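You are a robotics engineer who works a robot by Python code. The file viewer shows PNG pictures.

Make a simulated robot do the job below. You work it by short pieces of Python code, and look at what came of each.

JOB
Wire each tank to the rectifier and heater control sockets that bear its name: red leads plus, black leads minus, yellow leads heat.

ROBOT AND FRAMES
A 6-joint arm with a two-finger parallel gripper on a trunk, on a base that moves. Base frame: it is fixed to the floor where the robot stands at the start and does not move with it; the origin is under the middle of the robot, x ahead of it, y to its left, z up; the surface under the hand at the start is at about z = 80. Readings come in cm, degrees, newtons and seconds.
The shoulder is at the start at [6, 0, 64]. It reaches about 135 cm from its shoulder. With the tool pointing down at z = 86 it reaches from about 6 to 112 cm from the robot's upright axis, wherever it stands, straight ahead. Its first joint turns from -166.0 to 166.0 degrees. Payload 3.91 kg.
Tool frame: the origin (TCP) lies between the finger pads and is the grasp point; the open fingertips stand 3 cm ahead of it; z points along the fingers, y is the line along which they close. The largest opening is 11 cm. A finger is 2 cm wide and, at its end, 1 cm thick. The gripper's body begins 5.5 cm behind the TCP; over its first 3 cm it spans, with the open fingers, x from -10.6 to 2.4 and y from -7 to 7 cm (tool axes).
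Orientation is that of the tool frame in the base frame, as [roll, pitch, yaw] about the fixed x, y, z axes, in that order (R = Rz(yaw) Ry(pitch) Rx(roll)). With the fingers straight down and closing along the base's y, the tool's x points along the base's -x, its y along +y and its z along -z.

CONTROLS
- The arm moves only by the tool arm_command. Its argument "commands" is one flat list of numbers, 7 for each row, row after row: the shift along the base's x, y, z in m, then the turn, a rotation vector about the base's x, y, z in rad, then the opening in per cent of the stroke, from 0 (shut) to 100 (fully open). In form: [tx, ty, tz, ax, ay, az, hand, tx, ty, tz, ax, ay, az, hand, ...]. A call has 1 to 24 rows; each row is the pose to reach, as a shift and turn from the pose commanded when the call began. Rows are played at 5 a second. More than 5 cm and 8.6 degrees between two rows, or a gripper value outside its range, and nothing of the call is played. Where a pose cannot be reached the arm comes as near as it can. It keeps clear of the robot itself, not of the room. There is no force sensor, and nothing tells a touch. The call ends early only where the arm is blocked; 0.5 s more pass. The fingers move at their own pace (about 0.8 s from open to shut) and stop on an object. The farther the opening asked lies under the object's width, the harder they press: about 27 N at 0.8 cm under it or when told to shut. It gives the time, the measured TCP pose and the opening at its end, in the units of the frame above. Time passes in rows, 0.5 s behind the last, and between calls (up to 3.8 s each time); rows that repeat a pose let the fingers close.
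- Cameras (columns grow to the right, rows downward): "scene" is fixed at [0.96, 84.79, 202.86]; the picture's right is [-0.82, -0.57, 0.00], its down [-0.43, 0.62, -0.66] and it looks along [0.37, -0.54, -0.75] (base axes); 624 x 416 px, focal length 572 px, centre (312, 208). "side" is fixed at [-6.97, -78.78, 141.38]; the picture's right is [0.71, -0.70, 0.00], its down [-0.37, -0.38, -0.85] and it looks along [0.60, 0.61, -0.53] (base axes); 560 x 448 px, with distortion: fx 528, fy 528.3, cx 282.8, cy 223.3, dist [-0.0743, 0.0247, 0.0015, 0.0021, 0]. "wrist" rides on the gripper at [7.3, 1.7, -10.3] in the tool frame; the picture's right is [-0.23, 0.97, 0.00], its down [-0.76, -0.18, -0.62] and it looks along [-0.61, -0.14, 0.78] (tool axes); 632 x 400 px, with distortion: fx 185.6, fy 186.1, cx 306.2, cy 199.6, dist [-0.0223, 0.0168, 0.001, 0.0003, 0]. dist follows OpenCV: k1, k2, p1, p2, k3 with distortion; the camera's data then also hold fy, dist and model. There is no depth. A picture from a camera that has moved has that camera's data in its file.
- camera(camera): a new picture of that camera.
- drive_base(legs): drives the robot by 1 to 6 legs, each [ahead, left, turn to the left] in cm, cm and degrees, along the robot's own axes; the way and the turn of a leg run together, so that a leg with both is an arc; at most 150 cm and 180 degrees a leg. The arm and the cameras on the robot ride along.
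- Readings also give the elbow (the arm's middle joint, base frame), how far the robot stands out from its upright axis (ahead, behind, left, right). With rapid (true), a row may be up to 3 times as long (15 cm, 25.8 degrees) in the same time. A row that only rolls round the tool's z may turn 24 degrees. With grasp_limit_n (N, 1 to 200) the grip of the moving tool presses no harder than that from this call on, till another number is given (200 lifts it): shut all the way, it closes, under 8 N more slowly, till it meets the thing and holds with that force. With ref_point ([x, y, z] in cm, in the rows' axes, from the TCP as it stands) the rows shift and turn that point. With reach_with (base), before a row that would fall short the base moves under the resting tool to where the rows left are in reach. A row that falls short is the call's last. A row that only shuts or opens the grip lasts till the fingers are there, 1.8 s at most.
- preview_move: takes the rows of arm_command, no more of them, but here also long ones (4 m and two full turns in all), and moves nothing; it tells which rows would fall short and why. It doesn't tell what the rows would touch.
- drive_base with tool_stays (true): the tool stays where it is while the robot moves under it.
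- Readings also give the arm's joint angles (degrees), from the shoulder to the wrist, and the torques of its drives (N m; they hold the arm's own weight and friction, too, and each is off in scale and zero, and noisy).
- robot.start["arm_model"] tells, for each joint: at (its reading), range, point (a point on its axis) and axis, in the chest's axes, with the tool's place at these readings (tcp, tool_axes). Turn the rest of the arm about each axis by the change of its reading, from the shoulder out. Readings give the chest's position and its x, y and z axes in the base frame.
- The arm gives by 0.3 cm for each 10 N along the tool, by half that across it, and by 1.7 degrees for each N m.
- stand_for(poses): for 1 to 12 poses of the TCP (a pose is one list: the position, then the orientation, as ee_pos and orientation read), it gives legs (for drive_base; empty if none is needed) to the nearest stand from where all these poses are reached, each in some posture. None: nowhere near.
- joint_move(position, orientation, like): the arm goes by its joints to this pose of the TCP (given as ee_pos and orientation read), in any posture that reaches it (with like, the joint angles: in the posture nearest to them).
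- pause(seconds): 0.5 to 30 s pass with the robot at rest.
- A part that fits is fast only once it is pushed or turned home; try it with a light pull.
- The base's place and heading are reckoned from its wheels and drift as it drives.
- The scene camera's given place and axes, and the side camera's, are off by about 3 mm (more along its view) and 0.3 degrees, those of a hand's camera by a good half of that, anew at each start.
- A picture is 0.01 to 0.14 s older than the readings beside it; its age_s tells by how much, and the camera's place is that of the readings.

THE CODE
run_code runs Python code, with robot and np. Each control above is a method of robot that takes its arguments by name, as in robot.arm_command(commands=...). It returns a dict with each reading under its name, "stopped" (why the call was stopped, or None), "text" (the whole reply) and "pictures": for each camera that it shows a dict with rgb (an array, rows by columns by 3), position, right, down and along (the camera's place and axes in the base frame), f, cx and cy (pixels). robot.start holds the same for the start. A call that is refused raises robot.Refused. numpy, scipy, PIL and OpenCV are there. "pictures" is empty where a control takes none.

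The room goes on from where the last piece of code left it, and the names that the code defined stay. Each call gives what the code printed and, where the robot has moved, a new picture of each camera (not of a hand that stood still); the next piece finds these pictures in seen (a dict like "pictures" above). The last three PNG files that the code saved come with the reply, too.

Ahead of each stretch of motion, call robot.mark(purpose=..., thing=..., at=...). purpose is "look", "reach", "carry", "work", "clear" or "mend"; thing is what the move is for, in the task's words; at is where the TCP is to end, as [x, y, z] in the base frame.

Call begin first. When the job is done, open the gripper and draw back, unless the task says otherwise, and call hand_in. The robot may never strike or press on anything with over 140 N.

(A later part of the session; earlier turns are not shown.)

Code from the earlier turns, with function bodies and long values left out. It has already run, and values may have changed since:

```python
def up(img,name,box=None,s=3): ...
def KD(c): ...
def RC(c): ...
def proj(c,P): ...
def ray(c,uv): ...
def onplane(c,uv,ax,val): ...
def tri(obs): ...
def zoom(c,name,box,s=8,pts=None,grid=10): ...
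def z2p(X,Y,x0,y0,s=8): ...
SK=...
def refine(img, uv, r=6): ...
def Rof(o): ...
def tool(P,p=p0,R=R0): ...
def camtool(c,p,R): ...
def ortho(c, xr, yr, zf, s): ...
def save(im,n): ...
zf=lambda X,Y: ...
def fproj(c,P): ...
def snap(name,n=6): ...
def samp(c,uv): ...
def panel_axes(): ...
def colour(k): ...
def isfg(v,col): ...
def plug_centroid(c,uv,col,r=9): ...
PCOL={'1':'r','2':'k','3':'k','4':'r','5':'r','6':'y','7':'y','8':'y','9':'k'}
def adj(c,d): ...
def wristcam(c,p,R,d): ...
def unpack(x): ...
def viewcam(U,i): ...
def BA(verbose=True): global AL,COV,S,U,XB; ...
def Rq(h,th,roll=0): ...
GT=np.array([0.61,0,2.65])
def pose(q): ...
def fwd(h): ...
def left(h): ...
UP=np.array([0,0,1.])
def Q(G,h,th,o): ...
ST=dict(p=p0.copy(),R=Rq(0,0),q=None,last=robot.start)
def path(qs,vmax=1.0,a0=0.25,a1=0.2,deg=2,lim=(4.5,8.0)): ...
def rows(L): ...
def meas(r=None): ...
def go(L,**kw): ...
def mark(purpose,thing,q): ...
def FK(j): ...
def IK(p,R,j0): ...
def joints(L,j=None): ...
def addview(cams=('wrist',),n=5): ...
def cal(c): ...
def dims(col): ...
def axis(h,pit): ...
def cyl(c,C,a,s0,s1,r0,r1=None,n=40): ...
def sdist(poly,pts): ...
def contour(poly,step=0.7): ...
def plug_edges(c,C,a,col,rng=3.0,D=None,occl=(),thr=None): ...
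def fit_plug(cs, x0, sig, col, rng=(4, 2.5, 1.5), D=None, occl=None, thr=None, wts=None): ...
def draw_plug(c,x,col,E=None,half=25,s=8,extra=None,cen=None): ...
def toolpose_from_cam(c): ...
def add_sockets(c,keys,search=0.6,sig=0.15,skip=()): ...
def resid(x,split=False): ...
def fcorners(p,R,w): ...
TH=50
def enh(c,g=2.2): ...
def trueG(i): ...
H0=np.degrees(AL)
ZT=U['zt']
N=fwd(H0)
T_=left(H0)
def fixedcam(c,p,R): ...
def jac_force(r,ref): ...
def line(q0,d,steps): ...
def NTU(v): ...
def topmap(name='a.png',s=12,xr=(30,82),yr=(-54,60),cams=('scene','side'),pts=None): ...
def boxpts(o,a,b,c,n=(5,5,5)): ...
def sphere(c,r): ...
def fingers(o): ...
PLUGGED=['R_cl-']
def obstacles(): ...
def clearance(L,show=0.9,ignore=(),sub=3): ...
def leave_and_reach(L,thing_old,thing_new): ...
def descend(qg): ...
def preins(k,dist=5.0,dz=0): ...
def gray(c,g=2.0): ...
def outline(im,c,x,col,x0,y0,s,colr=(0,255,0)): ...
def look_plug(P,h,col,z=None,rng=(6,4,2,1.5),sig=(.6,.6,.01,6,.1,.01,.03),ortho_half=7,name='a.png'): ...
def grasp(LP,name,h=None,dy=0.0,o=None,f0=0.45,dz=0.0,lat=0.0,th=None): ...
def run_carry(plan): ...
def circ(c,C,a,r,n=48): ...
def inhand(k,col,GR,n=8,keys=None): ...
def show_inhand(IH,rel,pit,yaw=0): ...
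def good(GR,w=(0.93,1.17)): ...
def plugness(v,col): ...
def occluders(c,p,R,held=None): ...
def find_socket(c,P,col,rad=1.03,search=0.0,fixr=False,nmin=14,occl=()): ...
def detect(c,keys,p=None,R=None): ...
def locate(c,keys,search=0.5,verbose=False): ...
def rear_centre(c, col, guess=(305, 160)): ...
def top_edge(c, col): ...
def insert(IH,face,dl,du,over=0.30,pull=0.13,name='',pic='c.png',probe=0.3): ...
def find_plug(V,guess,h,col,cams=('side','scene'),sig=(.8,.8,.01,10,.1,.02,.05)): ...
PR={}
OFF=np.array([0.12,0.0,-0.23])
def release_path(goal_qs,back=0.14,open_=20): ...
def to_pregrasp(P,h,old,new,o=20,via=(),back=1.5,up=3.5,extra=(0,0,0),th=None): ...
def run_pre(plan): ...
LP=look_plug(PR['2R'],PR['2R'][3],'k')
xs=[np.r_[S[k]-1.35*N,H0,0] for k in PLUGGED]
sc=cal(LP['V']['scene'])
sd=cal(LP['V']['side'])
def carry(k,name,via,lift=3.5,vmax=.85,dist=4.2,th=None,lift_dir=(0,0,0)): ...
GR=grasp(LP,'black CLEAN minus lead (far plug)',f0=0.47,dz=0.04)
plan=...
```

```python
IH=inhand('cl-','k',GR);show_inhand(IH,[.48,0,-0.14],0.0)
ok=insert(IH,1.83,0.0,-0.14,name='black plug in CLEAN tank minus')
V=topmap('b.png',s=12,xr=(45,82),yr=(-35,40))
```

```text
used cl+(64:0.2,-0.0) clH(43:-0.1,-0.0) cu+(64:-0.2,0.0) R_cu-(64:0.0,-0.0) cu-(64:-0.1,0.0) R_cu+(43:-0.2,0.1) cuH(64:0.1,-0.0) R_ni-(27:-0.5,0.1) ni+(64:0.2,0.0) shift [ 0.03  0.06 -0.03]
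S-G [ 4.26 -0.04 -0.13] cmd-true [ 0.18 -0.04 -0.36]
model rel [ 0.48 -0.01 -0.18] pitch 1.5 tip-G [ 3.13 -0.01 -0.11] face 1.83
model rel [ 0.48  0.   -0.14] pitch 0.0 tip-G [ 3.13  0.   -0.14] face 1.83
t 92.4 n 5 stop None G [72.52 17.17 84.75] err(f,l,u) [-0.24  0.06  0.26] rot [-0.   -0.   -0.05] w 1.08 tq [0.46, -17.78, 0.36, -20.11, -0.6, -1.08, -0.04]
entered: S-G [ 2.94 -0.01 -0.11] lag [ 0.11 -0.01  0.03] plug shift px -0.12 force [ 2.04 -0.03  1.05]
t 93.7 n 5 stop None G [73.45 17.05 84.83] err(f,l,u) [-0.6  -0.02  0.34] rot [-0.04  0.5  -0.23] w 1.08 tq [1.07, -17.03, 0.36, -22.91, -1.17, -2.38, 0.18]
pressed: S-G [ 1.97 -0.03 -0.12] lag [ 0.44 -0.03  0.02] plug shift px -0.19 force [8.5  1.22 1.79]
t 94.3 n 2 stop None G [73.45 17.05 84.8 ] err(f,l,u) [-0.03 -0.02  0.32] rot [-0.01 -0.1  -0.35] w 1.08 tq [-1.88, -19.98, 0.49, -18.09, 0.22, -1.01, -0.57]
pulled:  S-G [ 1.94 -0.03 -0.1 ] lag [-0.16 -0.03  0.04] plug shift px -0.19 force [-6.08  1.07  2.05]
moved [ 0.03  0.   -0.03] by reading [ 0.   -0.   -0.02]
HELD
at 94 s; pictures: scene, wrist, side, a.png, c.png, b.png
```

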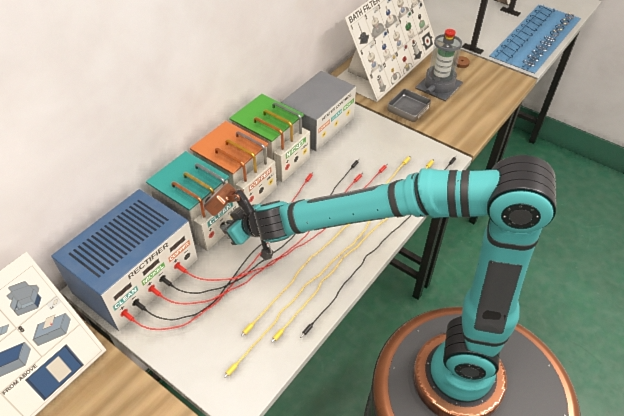

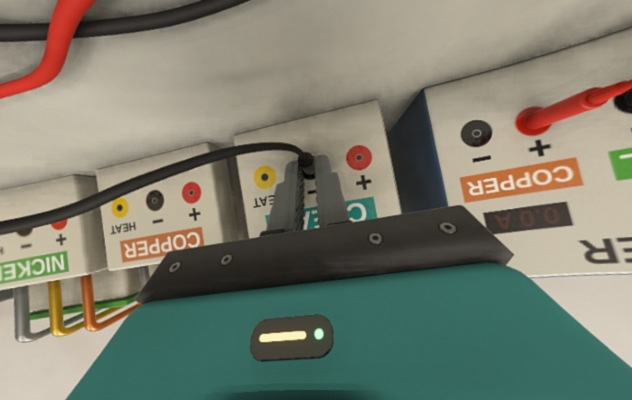

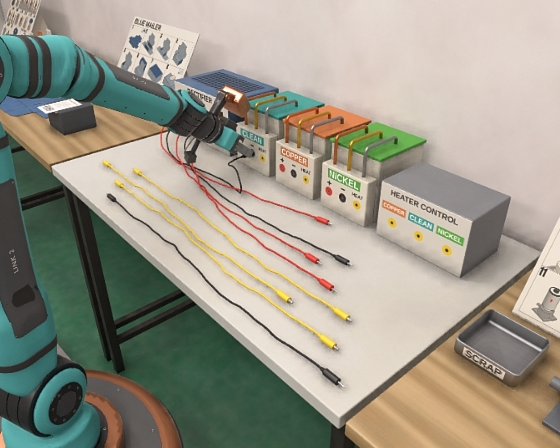

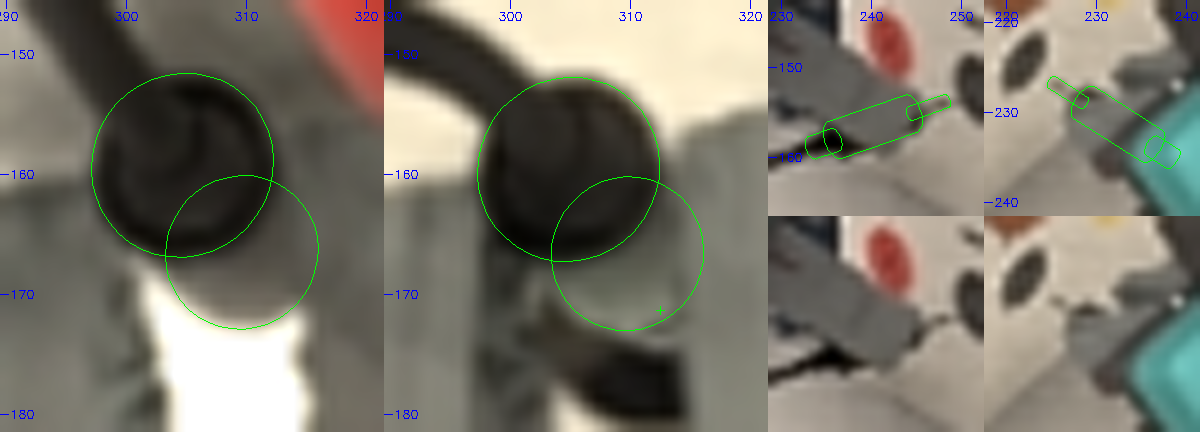

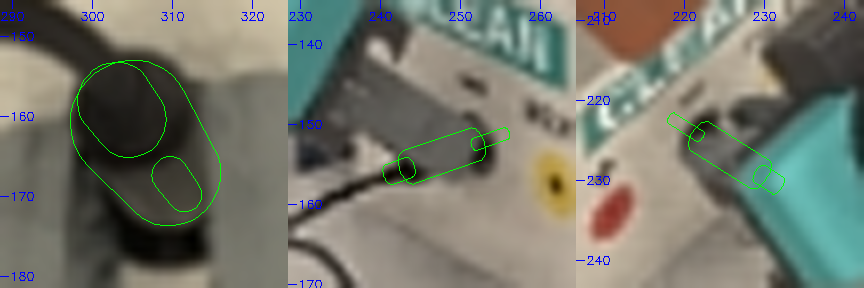

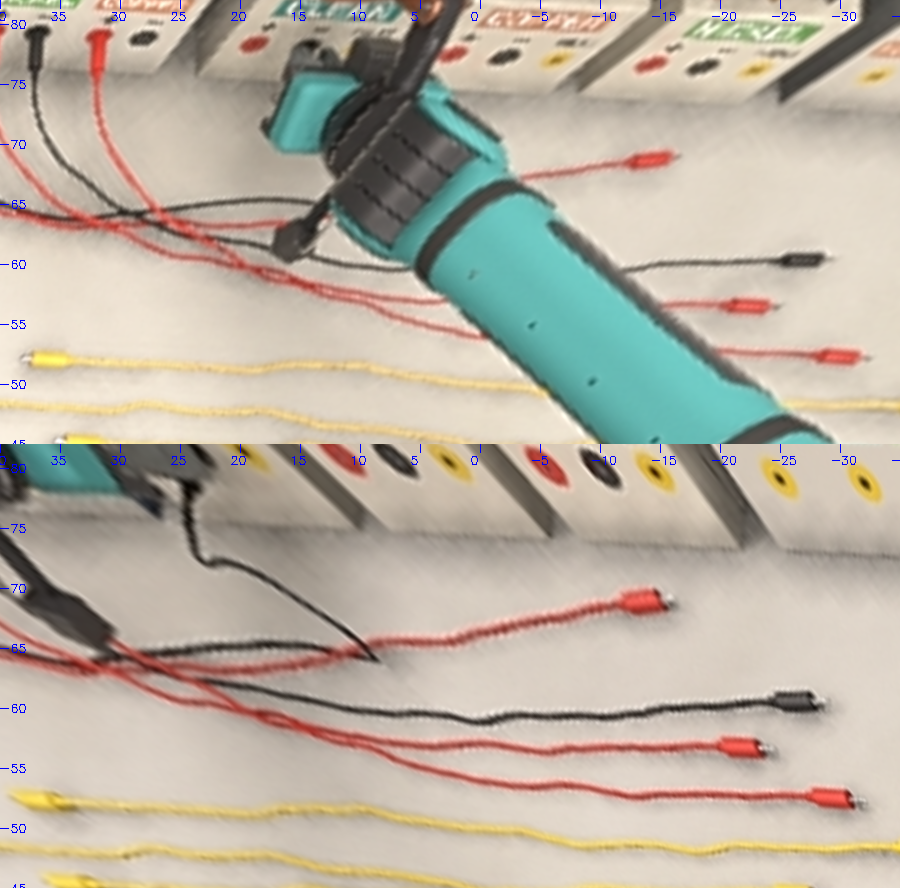

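```python
x,im,rms=find_plug(V,PR['1R'],PR['1R'][3],'r');print(x);PR['1R']=x
plan=to_pregrasp(PR['1R'],-77,'black plug in CLEAN tank minus','red CLEAN plus lead (far plug)',o=21,via=[Q([68,12,95],-8,TH,20),Q([66,-10,95],-60,TH,21)],extra=(-.3,0,0))
run_pre(plan)
LP=look_plug(PR['1R'],PR['1R'][3],'r')
save(np.hstack([zoom(LP['V']['side'],None,(190,110,340,240),5,grid=20),zoom(LP['V']['scene'],None,(190,150,340,280),5,grid=20)]),'b.png')
```

```text
[ 68.52 -13.99  80.64 -82.82   0.     0.57   2.7 ]
clear {('brown', 'nipipes'): (0.95, 17), ('fing', 'table'): (0.11, 17), ('fing', 'clbox'): (0.61, 0), ('fing', 'plugcl-'): (-0.05, 0)}
rows 17 J [[-19.55  -0.79   0.   120.94 -55.65  20.79  68.73]
 [-10.73  -8.76   0.   117.34 -53.    50.44  81.16]
 [ -4.68   3.88   0.   116.29 -56.59  65.24 109.59]]
t 95.7 n 1 stop None G [73.43 16.98 84.65] err(f,l,u) [-0.19 -0.09  0.17] rot [-0.07 -0.1  -0.13] w 2.17 tq [0.88, -19.93, 0.24, -19.56, -0.51, -0.9, -0.07]
t 99.2 n 16 stop None G [ 67.81 -12.06  84.29] err(f,l,u) [-0.04 -0.09  0.32] rot [ 0.  -0.  -0.1] w 2.27 tq [1.06, -23.33, -0.24, -17.66, -0.97, 0.3, -0.04]
used cuH(47:-0.0,-0.1) ni+(63:0.1,-0.0) ni-(64:-0.1,0.0) niH(36:-0.3,0.2) H_cl(37:0.2,-0.1) shift [-0.06  0.08  0.  ]
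plug [ 68.56 -13.97  80.64 -83.8    0.01   0.56   2.71] vs guess [0.03 0.02] rms 0.14 n 74 cmd-true [ 0.15 -0.09 -0.33]
at 99 s; pictures: scene, wrist, side, a.png, b.png
```

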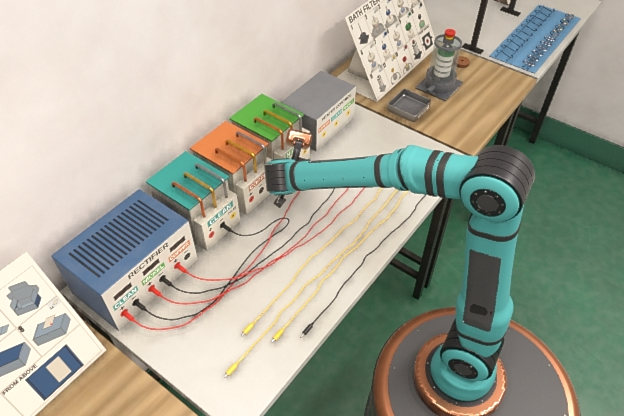

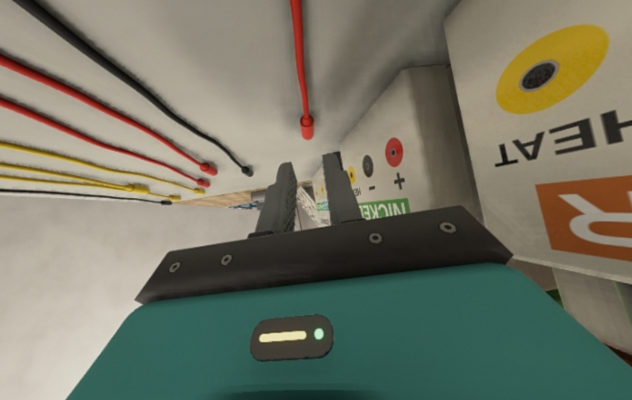

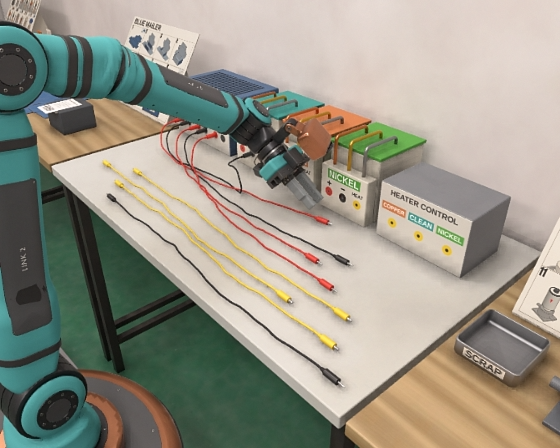

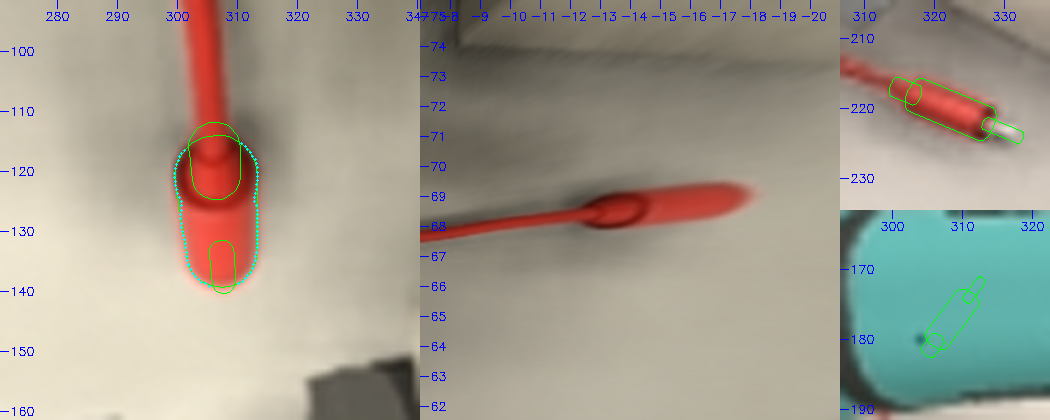

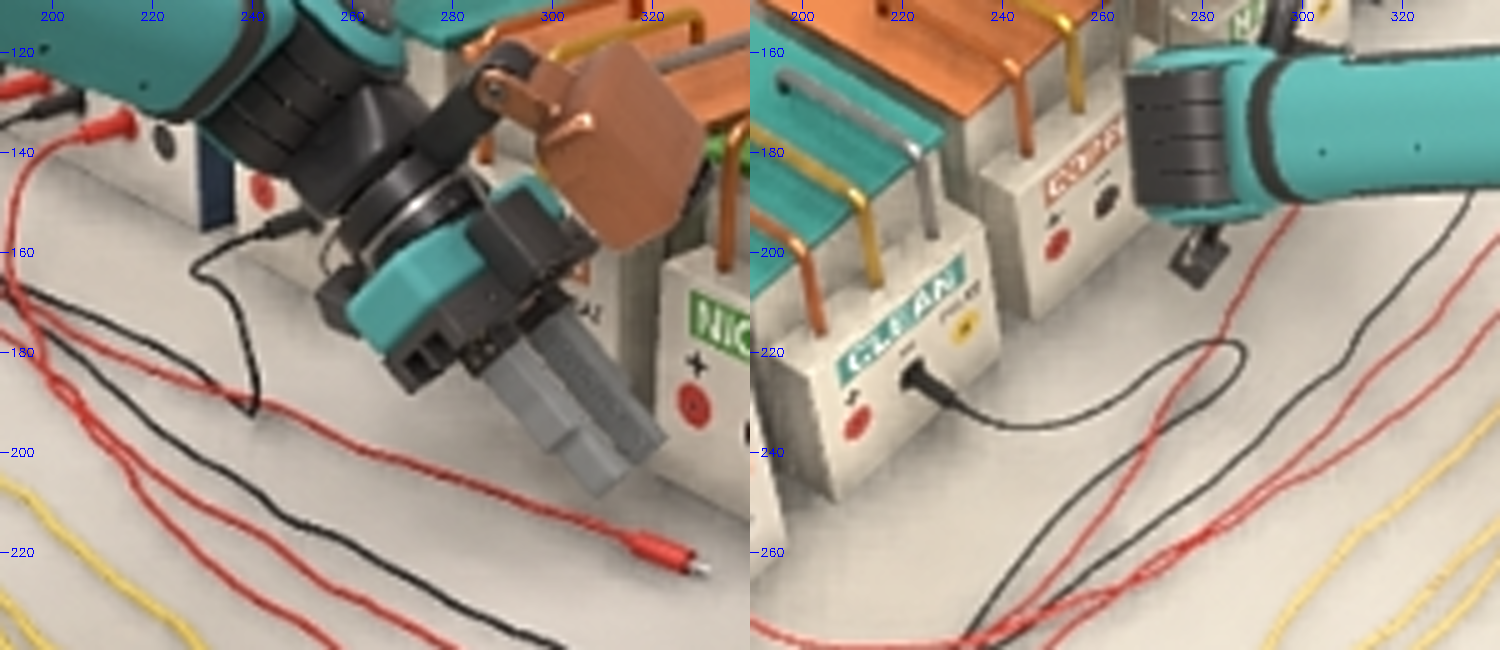

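```python
LP['off'][2]=-0.30
GR=grasp(LP,'red CLEAN plus lead (far plug)',h=-77,f0=0.47,dz=0.03)
if good(GR):
    OFF=np.array([0.16,-0.04,-0.30])
    plan=carry('cl+','red lead to CLEAN tank plus',[Q([62,-6,97],-50,TH,0),Q([61,17,95],-8,TH,0)],lift=6,vmax=.8,lift_dir=(-.8,0,0))
    run_carry(plan)
    IH=inhand('cl+','r',GR)
```

```text
clear {('fing', 'table'): (0.03, 4)}
t 101.1 n 7 stop None G [ 68.54 -13.65  80.65] err(f,l,u) [ 0.02 -0.12  0.26] rot [-0.01  0.06 -0.08] w 1.09 tq [-0.44, -23.85, 0.61, -16.8, -1.03, 0.56, 0.05]
in hand [ 0.47 -0.02 -0.04] yaw 0.4 pitch 0.3 rms 0.27 G above table 0.54 from table fit [0.35 0.03 0.01]
grip ok
clear {('fing', 'table'): (0.53, 0)}
rows 21 max joint step [2.65 3.5  0.   0.8  2.67 3.97 5.37] min J5 24.46563562337394 end [-24.67  -1.01   0.   121.27 -59.04  24.47  75.19]
t 105.6 n 21 stop None G [71.39 21.29 84.74] err(f,l,u) [-0.18 -0.08  0.33] rot [ 0.12 -0.21 -0.2 ] w 1.05 tq [0.46, -18.74, -0.06, -19.68, -0.5, -0.63, -0.04]
used cl-(20:0.5,0.2) clH(53:-0.1,0.0) R_cu-(64:0.1,-0.0) R_cu+(42:-0.1,0.0) cu+(41:-0.2,-0.1) R_ni-(31:-0.2,0.0) cu-(38:-0.1,0.0) R_ni+(21:-0.2,0.0) cuH(64:0.1,-0.0) shift [-0.03 -0.01 -0.07]
S-G [4.25 0.13 0.04] cmd-true [ 0.22  0.09 -0.26]
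model rel [ 0.47 -0.02 -0.06] pitch 1.5 tip-G [ 3.12 -0.02  0.01] face 1.82
at 106 s; pictures: scene, wrist, side, b.png, a.png
```

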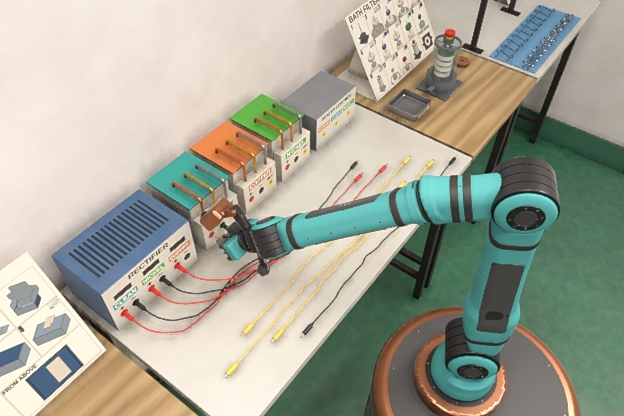

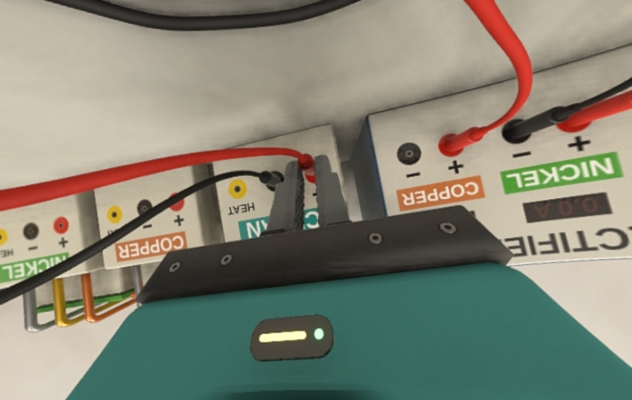

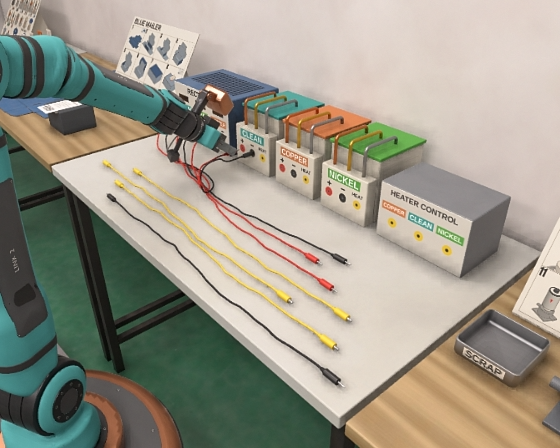

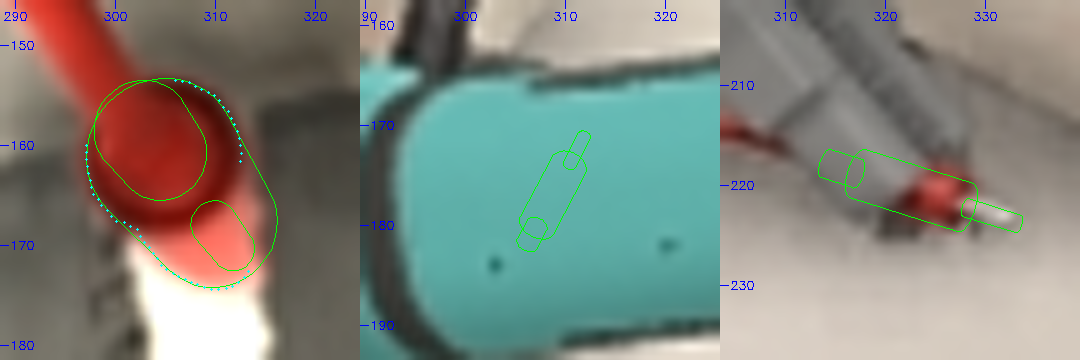

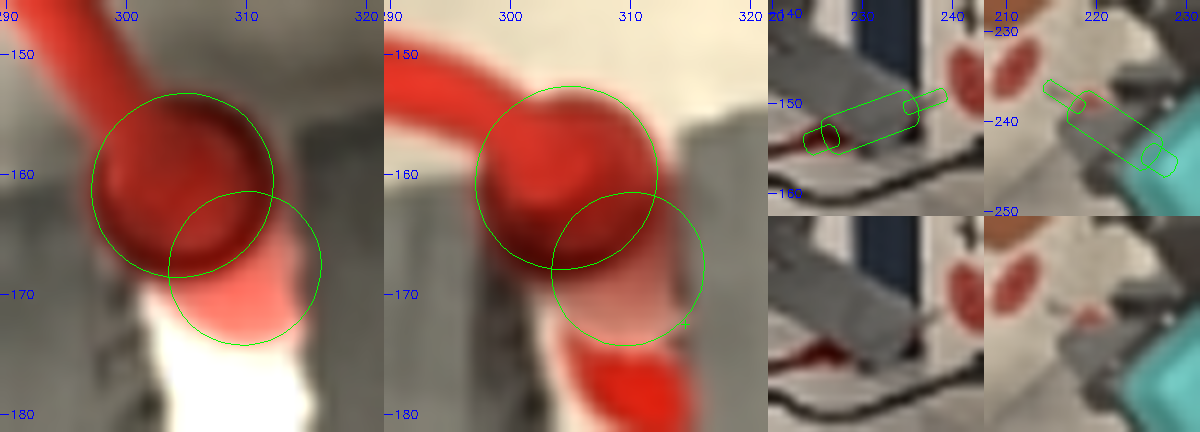

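```python
def near_mouth(IH,face,dl,du,gap=0.3):
    k=IH['k'];v=NTU(S[k]-IH['G']);Lp=dims(IH['col'])['Lp'];q0=ST['q'].copy()
    lat=(v[1]-dl)*T_+(v[2]-du)*UP;d=v[0]-face-Lp-gap
    L=[np.r_[q0[:3]+a*d*N+b*lat,q0[3:]] for a,b in((.45,.7),(.8,1),(1,1))]
    mark('carry','plug to the mouth of its socket',L[-1]);go(L)
    V=addview(('wrist',),6);c,p,R=locate(V['wrist'],sorted(SK,key=lambda j:abs(S[j][1]-S[k][1]))[:11]);G=p+R@GT
    print('at mouth S-G',NTU(S[k]-G),'cmd-true',ST['q'][:3]-G);IH=dict(IH);IH.update(c=c,G=G,ref=ST['last']);return IH
def insert(IH,face,dl,du,over=0.27,pull=0.13,name='',pic='c.png',probe=0.3):
    k=IH['k'];col=IH['col'];q0=ST['q'].copy();v=NTU(S[k]-IH['G']);Lp=dims(col)['Lp'];te0=top_edge(IH['c'],col)
    keys=sorted(SK,key=lambda j:abs(S[j][1]-S[k][1]))[:11]
    def state(tag):
        V=addview(('wrist',),4);c,p,R=locate(V['wrist'],keys);G=p+R@GT
        lag=NTU(ST['q'][:3]-q0[:3]-(G-IH['G']));sl=top_edge(c,col)-te0
        print(tag,'S-G',NTU(S[k]-G),'lag',lag,'plug shift px %.2f'%sl,'force',jac_force(ST['last'],IH['ref']));return c,G,lag,sl
    lat=(v[1]-dl)*T_+(v[2]-du)*UP;mouth=v[0]-face-Lp;trav=v[0]-face
    st=[(.4*mouth,.8),(.75*mouth,1)] if mouth>.6 else [(.3*mouth,1)]
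    L=[np.r_[q0[:3]+a*N+b*lat,q0[3:]] for a,b in st+[(mouth-.05,1),(mouth+probe*.45,1),(mouth+probe,1)]]
    mark('work','press '+name+' home',Q(q0[:3]+trav*N+lat,*q0[3:]));r=go(L);c,Ga,lag,sl=state('entered:')
    ok=lag[0]<0.17 and r['stopped'] is None
    if ok:
        d=trav+over-mouth-probe
        r=go(line(ST['q'],d*N,[.25,.35,.35,.25,.15] if col!='y' else [.25,.3,.25,.15]));c,Ga,lag,sl=state('pressed:');e1=meas()[0]+meas()[1]@GT
        ok=abs(NTU(S[k]-Ga)[0]-face)<0.25 and lag[0]>0.15 and abs(sl)<1.6 and r['stopped'] is None
        if ok:
            L=line(ST['q'],-(lag[0]+pull)*N,[.3,.14]);mark('work','light pull on '+name,L[-1]);r=go(L);c,Gb,lag,sl=state('pulled: ')
            mv=NTU(meas()[0]+meas()[1]@GT-e1);mv2=NTU(Gb-Ga);print('moved',mv2,'by reading',mv)
            ok=mv2[0]>-0.06 and abs(sl)<1.6
            if ok and k not in PLUGGED: PLUGGED.append(k)
    V=addview(('side','scene'),4);x=np.r_[S[k]-dims(col)['L']/2*N,H0,0]
    save(np.hstack([draw_plug(enh(c,1.6),x,col,half=18,s=8),draw_plug(cal(V['side']),x,col,half=18,s=8),draw_plug(cal(V['scene']),x,col,half=18,s=8)]),pic)
    print('HELD' if ok else 'NOT OK');return ok
IH=near_mouth(IH,1.80,-0.01,-0.04)
ok=insert(IH,1.80,-0.01,-0.04,name='red plug in CLEAN tank plus')
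V=topmap('b.png',s=12,xr=(45,82),yr=(-35,40))
```

```text
t 106.6 n 3 stop None G [72.32 21.51 84.68] err(f,l,u) [-0.12  0.04  0.19] rot [ 0.12 -0.21 -0.2 ] w 1.05 tq [0.14, -20.03, 1.17, -19.71, -0.61, -0.45, -0.06]
at mouth S-G [ 3.46 -0.13 -0.01] cmd-true [ 0.27 -0.04 -0.23]
t 107.7 n 4 stop None G [72.92 21.14 84.79] err(f,l,u) [-0.16 -0.18  0.28] rot [ 0.12 -0.11 -0.1 ] w 1.05 tq [1.24, -20.59, 1.1, -20.5, -0.79, -0.71, 0.11]
entered: S-G [ 2.8   0.01 -0.03] lag [0.   0.02 0.01] plug shift px 0.06 force [ 1.32 -1.03  0.93]
t 109.1 n 5 stop None G [73.93 21.25 84.73] err(f,l,u) [-0.43 -0.01  0.22] rot [ 0.13 -0.01 -0.2 ] w 1.05 tq [3.0, -19.42, -0.04, -23.73, -1.07, -1.29, -0.1]
pressed: S-G [ 1.75  0.01 -0.03] lag [0.22 0.02 0.01] plug shift px 0.12 force [ 9.46 -0.6   1.48]
t 109.8 n 2 stop None G [73.92 21.25 84.72] err(f,l,u) [-0.09 -0.01  0.21] rot [ 0.12 -0.11 -0.3 ] w 1.05 tq [1.17, -22.56, -0.21, -21.46, -0.87, -0.78, -0.01]
pulled:  S-G [ 1.74  0.01 -0.03] lag [-0.13  0.02  0.01] plug shift px 0.12 force [-0.11 -1.41  3.27]
moved [ 0.    0.   -0.01] by reading [-0.01 -0.   -0.01]
HELD
at 110 s; pictures: scene, wrist, side, c.png, b.png
```

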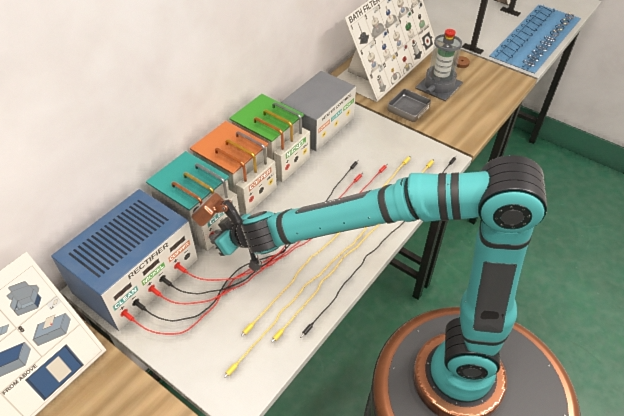

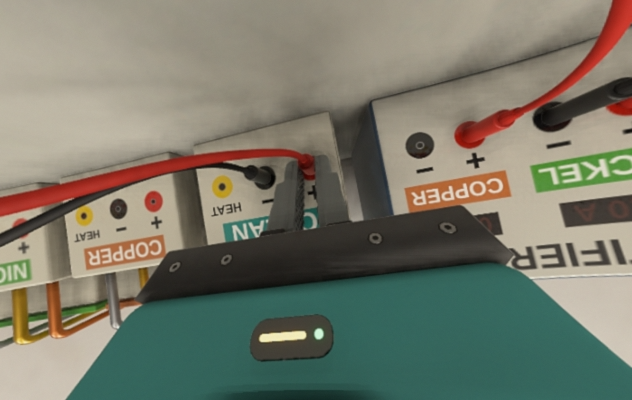

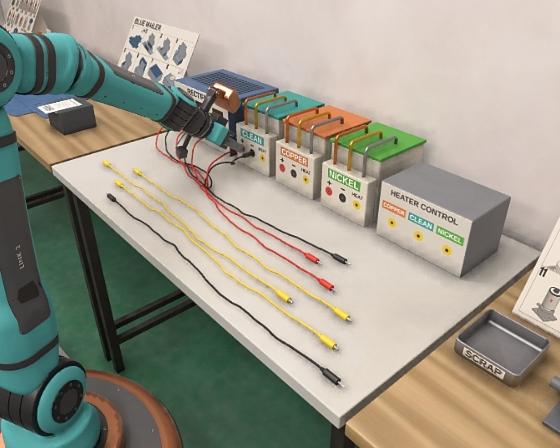

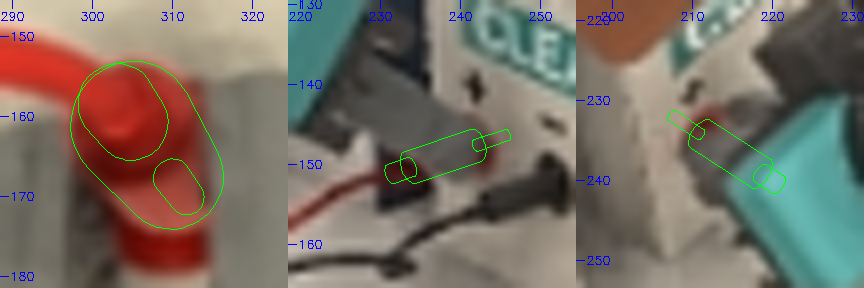

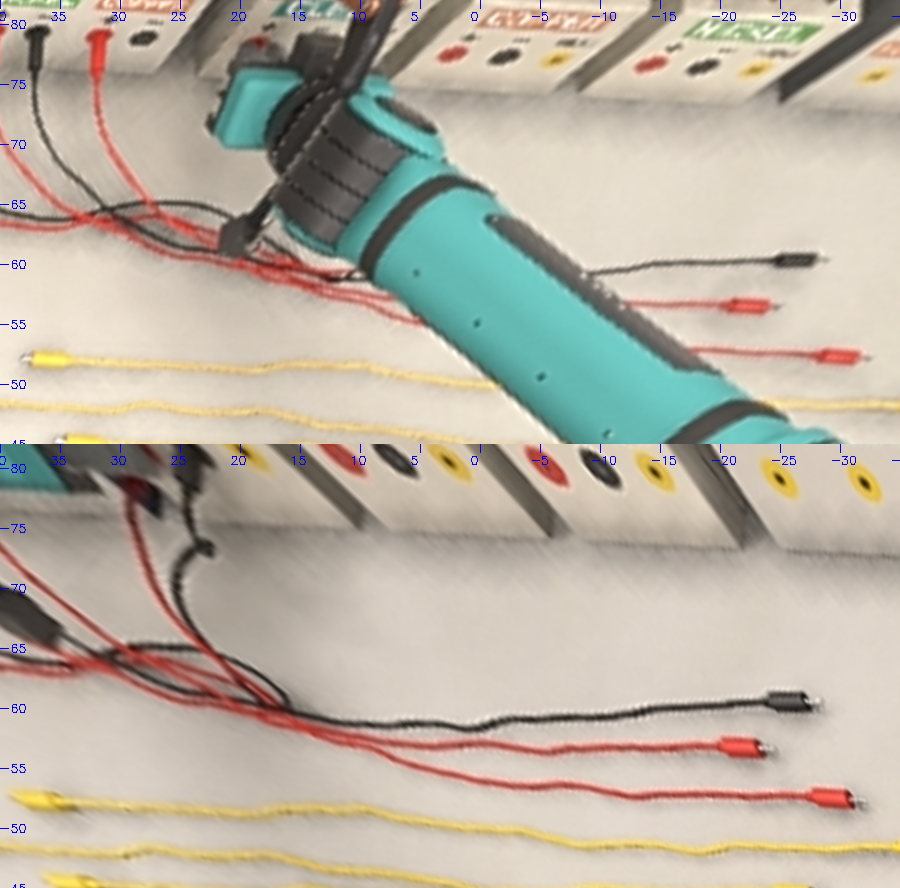

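```python
def carry(k,name,via,lift=3.5,vmax=.85,dist=3.7,th=None,lift_dir=(0,0,0)):
    q0=ST['q'].copy();qi=preins(k,dist);qi[4]=th or q0[4]
    L=path([q0,Q(q0[:3]+lift*UP+lift_dir,q0[3],q0[4],0)]+list(via)+[Q(qi[:3]-4.0*N+1.2*UP,H0,qi[4],0),Q(qi[:3]-1.6*N,H0,qi[4],0),qi],a0=.3,a1=.11,vmax=vmax)
    if len(L)<24: L=L+[qi]
    cl=clearance(L);J=joints(L);print('rows',len(L),'max joint step',np.abs(np.diff(J,axis=0)).max(0),'min J5 %.1f'%np.abs(J[:,5]).min(),'end',J[-1]);return L,k,name
def next_plug(k,old,new,via,o=20,h=None,**kw):
    V=addview(('side','scene'),5);x,im,rms=find_plug(V,PR[k],PR[k][3],PCOL[k[0]],cams=kw.pop('cams',('side','scene')));print(k,x,'moved',x[:2]-PR[k][:2],round(rms,2));PR[k]=x
    plan=to_pregrasp(x,x[3] if h is None else h,old,new,o=o,via=via,**kw);run_pre(plan)
    return look_plug(x,x[3],PCOL[k[0]])
OFF=np.array([0.15,-0.06,-0.26])
LP=next_plug('3R','red plug in CLEAN tank plus','black NICKEL minus lead (far plug)',[Q([67,15,96],-8,TH,20),Q([61,-15,96],-65,TH,20)])
save(np.hstack([zoom(LP['V']['side'],None,(150,110,340,240),4,grid=20),zoom(LP['V']['scene'],None,(150,190,340,320),4,grid=20)]),'b.png')
```

```text
3R [ 60.23 -26.05  80.64 -89.29  -0.     0.56   2.69] moved [-0.01  0.54] 0.13
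clear {('brown', 'clpipes'): (1.01, 0), ('fing', 'table'): (0.11, 19), ('fing', 'clbox'): (0.34, 0), ('fing', 'plugcl-'): (1.11, 0), ('fing', 'plugcl+'): (-0.05, 0)}
rows 19 J [[-23.46   1.08   0.   118.86 -57.8   23.74  73.17]
 [ -9.11 -12.13   0.   119.29 -52.47  53.14  81.5 ]
 [  7.22   0.56   0.   120.1  -56.67  65.24 110.25]]
t 110.4 n 1 stop None G [74.06 21.33 84.72] err(f,l,u) [-0.09  0.07  0.21] rot [-0.   -0.   -0.25] w 2.16 tq [-0.12, -22.4, 0.34, -19.3, -0.7, -0.81, -0.04]
t 115.2 n 18 stop None G [ 60.07 -24.2   84.4 ] err(f,l,u) [ 0.05 -0.28  0.46] rot [-0.2   0.32 -0.19] w 2.16 tq [-0.05, -20.38, -0.17, -18.13, -1.07, 0.6, -0.18]
used H_cu(64:-0.1,-0.0) H_cl(64:0.1,0.0) shift [ 0.03 -0.01 -0.11]
plug [ 60.25 -26.13  80.64 -89.17   0.01   0.57   2.71] vs guess [ 0.02 -0.07] rms 0.14 n 76 cmd-true [ 0.25  0.06 -0.35]
at 115 s; pictures: scene, wrist, side, a.png, b.png
```

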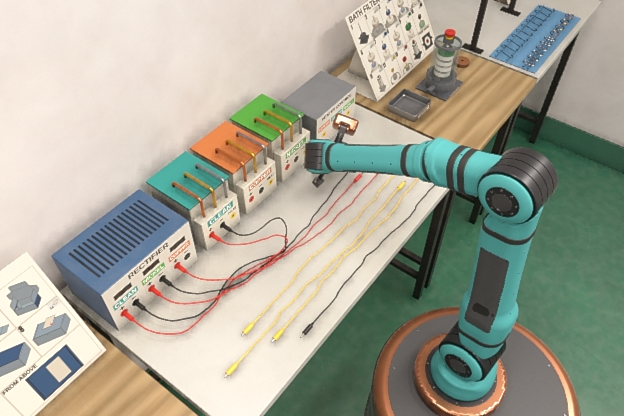

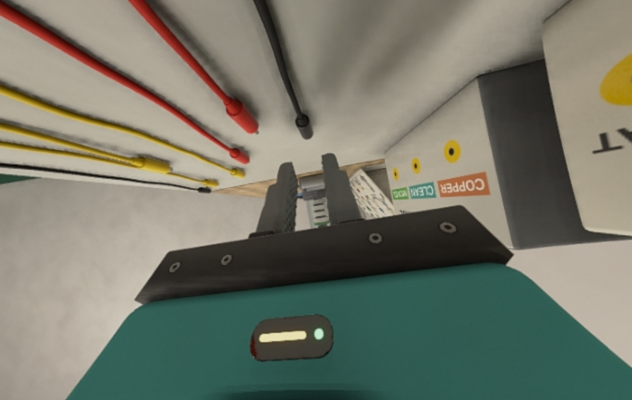

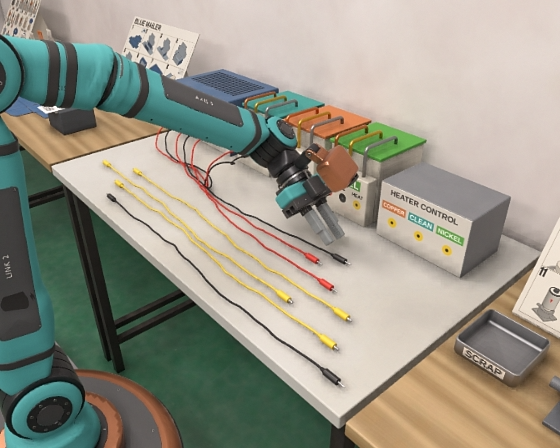

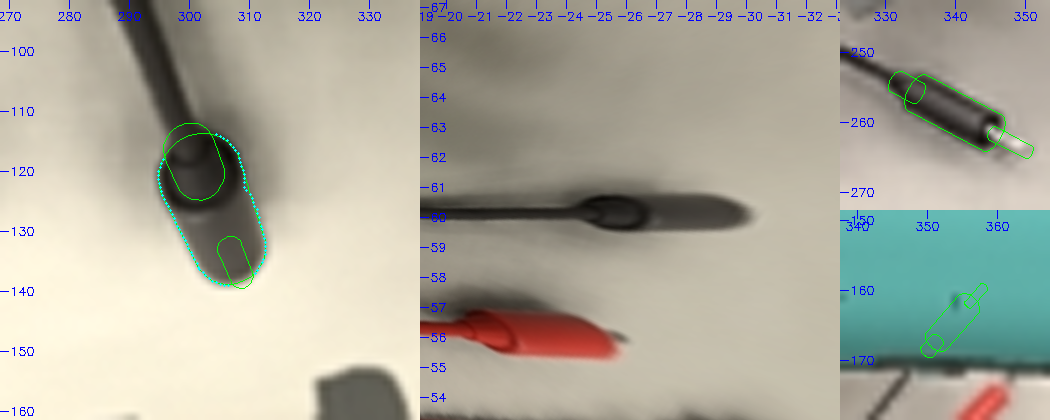

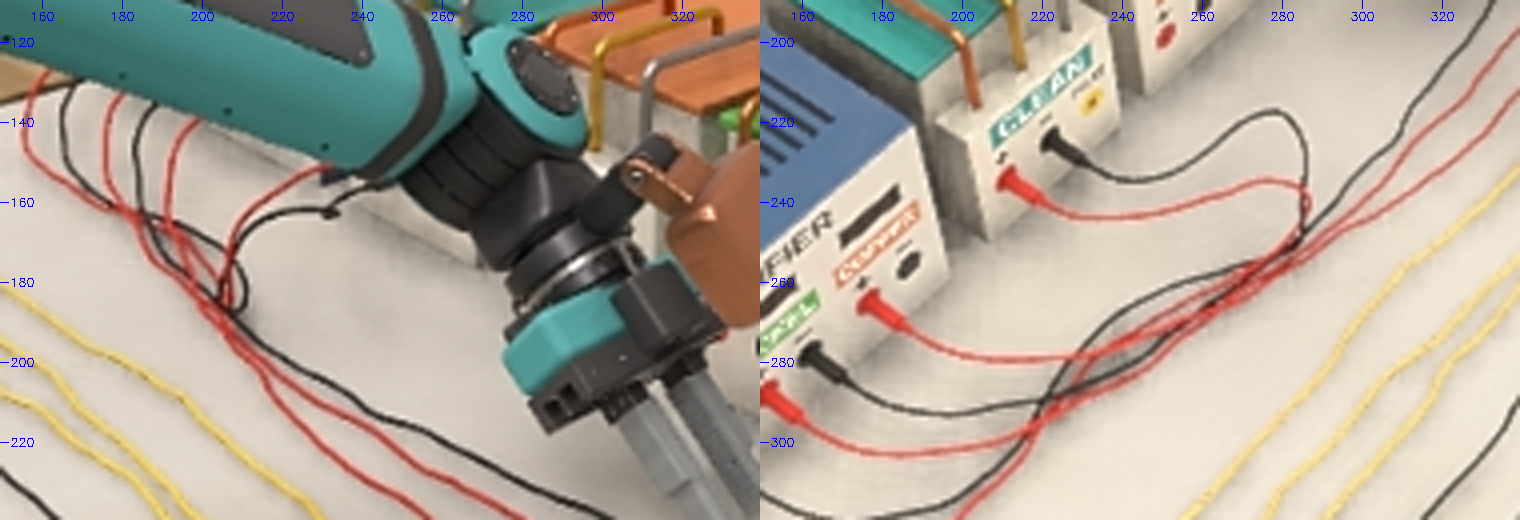

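```python
LP['off'][2]=-0.32
GR=grasp(LP,'black NICKEL minus lead (far plug)',f0=0.50,dz=0.03)
if good(GR):
    OFF=np.array([0.18,-0.04,-0.27])
    plan=carry('ni-','black lead to NICKEL tank minus',[Q([61,-19,88],-40,45,0)],lift=3.5,vmax=.9)
    run_carry(plan)
    IH=inhand('ni-','k',GR)
```

```text
clear {('fing', 'table'): (0.04, 4)}
t 117.0 n 7 stop None G [ 60.34 -25.63  80.64] err(f,l,u) [ 0.07 -0.15  0.27] rot [ 0.1  -0.06 -0.06] w 1.07 tq [0.29, -21.87, 0.72, -17.72, -0.96, 0.39, -0.04]
in hand [ 0.51 -0.   -0.04] yaw -0.3 pitch 0.8 rms 0.28 G above table 0.58 from table fit [ 0.54 -0.08 -0.02]
grip ok
clear {('fing', 'table'): (0.48, 0)}
rows 19 max joint step [ 1.16  2.53  0.    1.04 18.95  4.98 22.36] min J5 14.1 end [ 16.53  -5.     0.   125.35  45.22  14.67 -53.1 ]
t 121.0 n 19 stop None G [ 70.05 -14.96  84.78] err(f,l,u) [-0.17 -0.19  0.34] rot [-0.14 -0.19  0.1 ] w 1.07 tq [-0.65, -16.17, 1.24, -19.51, -0.05, -1.12, -0.04]
used ni+(64:0.3,-0.0) niH(43:-0.4,0.1) cuH(64:0.1,-0.1) H_cu(64:-0.1,0.0) cu-(64:-0.1,0.0) cu+(63:-0.1,-0.0) H_cl(64:-0.0,-0.0) H_ni(64:0.1,-0.1) shift [-0.11  0.21 -0.07]
S-G [3.82 0.01 0.  ] cmd-true [ 0.3  -0.04 -0.27]
model rel [ 0.51 -0.   -0.06] pitch 1.5 tip-G [ 3.16 -0.    0.01] face 1.86
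at 121 s; pictures: scene, wrist, side, b.png, a.png
```

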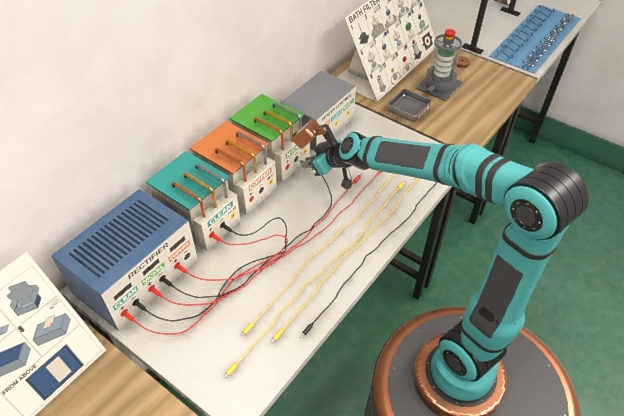

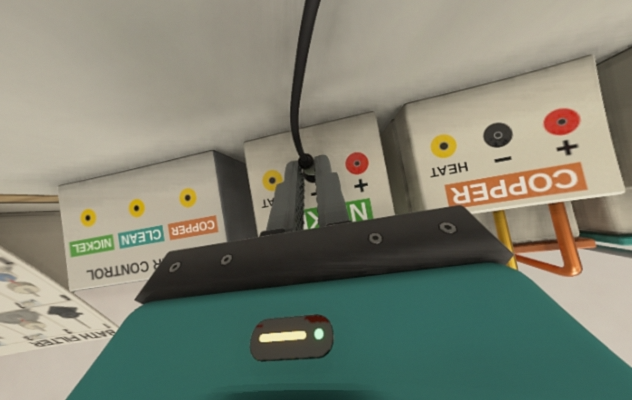

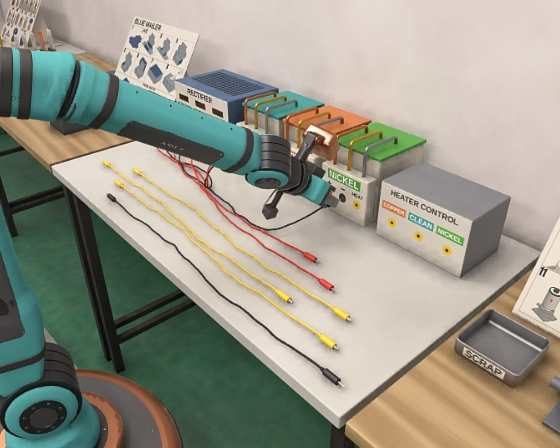

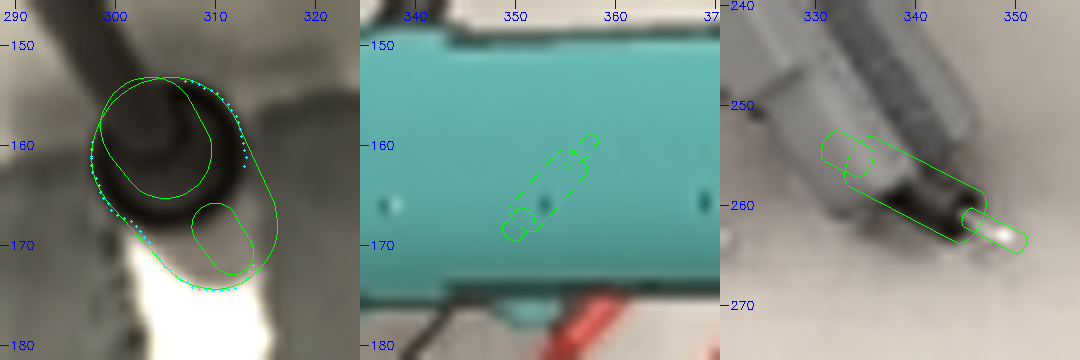

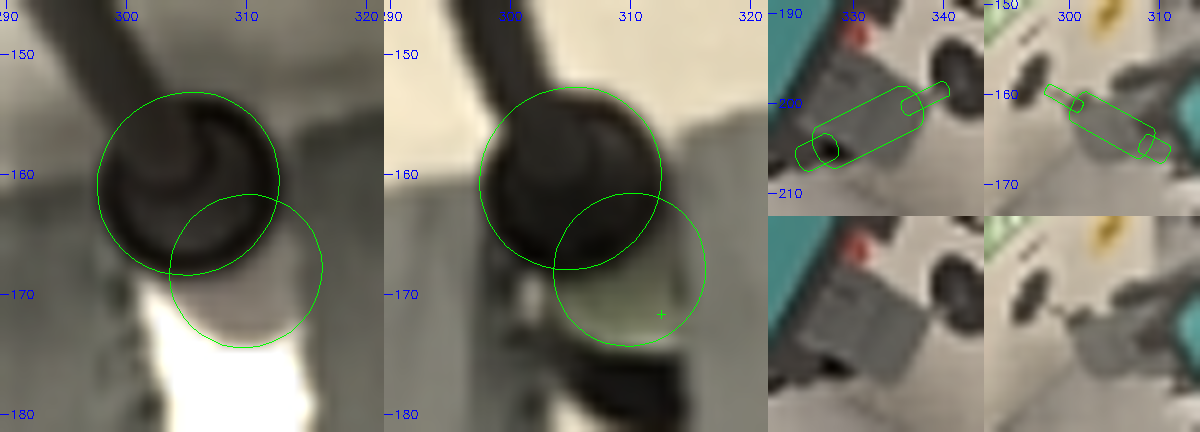

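```python
O_=np.array([U['x0'],0,U['zs']])
for ks,cen,sp in((('cl+','cl-','clH'),17.01,4.2),(('cu+','cu-','cuH'),1.02,4.2),(('ni+','ni-','niH'),-14.95,4.2),(('H_cu','H_cl','H_ni'),-35.40,6.6)):
    for k,d in zip(ks,(sp,0,-sp)): S[k]=O_+T_*(cen+d)
IH=inhand('ni-','k',GR)
if insert(IH,1.88,0.0,0.0,name='black plug in NICKEL tank minus'):
    LP=next_plug('4R','black plug in NICKEL tank minus','red NICKEL plus lead (far plug)',[Q([62,-17,91],-35,45,20)])
```

```text
used ni+(64:0.1,0.0) niH(43:-0.1,0.0) cuH(64:-0.1,-0.1) H_cu(64:0.2,-0.0) cu-(64:-0.1,0.0) cu+(63:0.2,-0.1) H_cl(64:0.0,-0.0) H_ni(64:-0.2,-0.0) shift [-0.11  0.2  -0.07]
S-G [ 3.82  0.02 -0.  ] cmd-true [ 0.3  -0.03 -0.27]
model rel [ 0.51 -0.   -0.06] pitch 1.5 tip-G [ 3.16 -0.    0.01] face 1.86
t 122.3 n 5 stop None G [ 70.94 -14.9   84.76] err(f,l,u) [-0.23 -0.1   0.32] rot [-0.14 -0.19  0.1 ] w 1.07 tq [-1.01, -15.94, 0.52, -20.85, 0.11, -1.42, -0.03]
entered: S-G [ 2.97 -0.03 -0.06] lag [ 0.09 -0.03 -0.06] plug shift px 0.06 force [2.74 0.07 0.49]
t 123.6 n 5 stop None G [ 71.87 -14.87  84.67] err(f,l,u) [-0.57 -0.03  0.23] rot [-0.04  0.4   0.07] w 1.07 tq [-1.81, -14.46, 0.59, -23.45, 0.82, -3.21, -0.55]
pressed: S-G [ 1.93 -0.02 -0.03] lag [ 0.32 -0.02 -0.03] plug shift px -0.19 force [10.38 -0.31  0.47]
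t 124.2 n 2 stop None G [ 71.87 -14.88  84.65] err(f,l,u) [-0.12 -0.03  0.21] rot [-0.12  0.11 -0.  ] w 1.07 tq [-1.75, -16.29, 0.74, -19.32, -0.21, -0.9, 0.35]
pulled:  S-G [ 1.93 -0.02 -0.02] lag [-0.13 -0.02 -0.02] plug shift px -0.19 force [-0.13  1.63  0.01]
moved [ 0.   -0.   -0.01] by reading [ 0.   -0.01 -0.02]
HELD
4R [ 56.43 -21.66  80.64 -91.32  -0.     0.58   2.69] moved [0.01 0.49] 0.14
clear {('brown', 'nipipes'): (1.19, 0), ('fing', 'table'): (0.11, 17), ('fing', 'nibox'): (0.52, 0), ('fing', 'plugni-'): (-0.03, 0)}
rows 17 J [[ 16.01  -3.23   0.   123.56  44.21  14.37 -51.79]
 [  5.56 -11.54   0.   124.56 -50.99  44.37  78.87]
 [  2.75  -2.68   0.   123.59 -54.73  69.72 113.87]]
t 124.9 n 1 stop None G [ 71.87 -14.85  84.72] err(f,l,u) [-0.26 -0.    0.28] rot [-0.12  0.11 -0.  ] w 2.17 tq [0.68, -18.13, 0.2, -18.99, 0.14, -1.08, -0.19]
t 128.7 n 16 stop None G [ 56.52 -19.84  84.2 ] err(f,l,u) [ 0.11 -0.13  0.27] rot [0.   0.13 0.27] w 2.17 tq [0.61, -16.69, 0.1, -17.69, -1.12, 0.45, 0.01]
used niH(34:0.0,0.1) H_cu(64:0.1,-0.0) H_cl(64:0.0,0.0) H_ni(61:-0.2,0.1) shift [0.04 0.12 0.1 ]
plug [ 56.51 -21.63  80.64 -91.02   0.01   0.56   2.71] vs guess [0.08 0.03] rms 0.21 n 76 cmd-true [ 0.1  -0.   -0.37]
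at 129 s; pictures: scene, wrist, side, c.png, a.png
```

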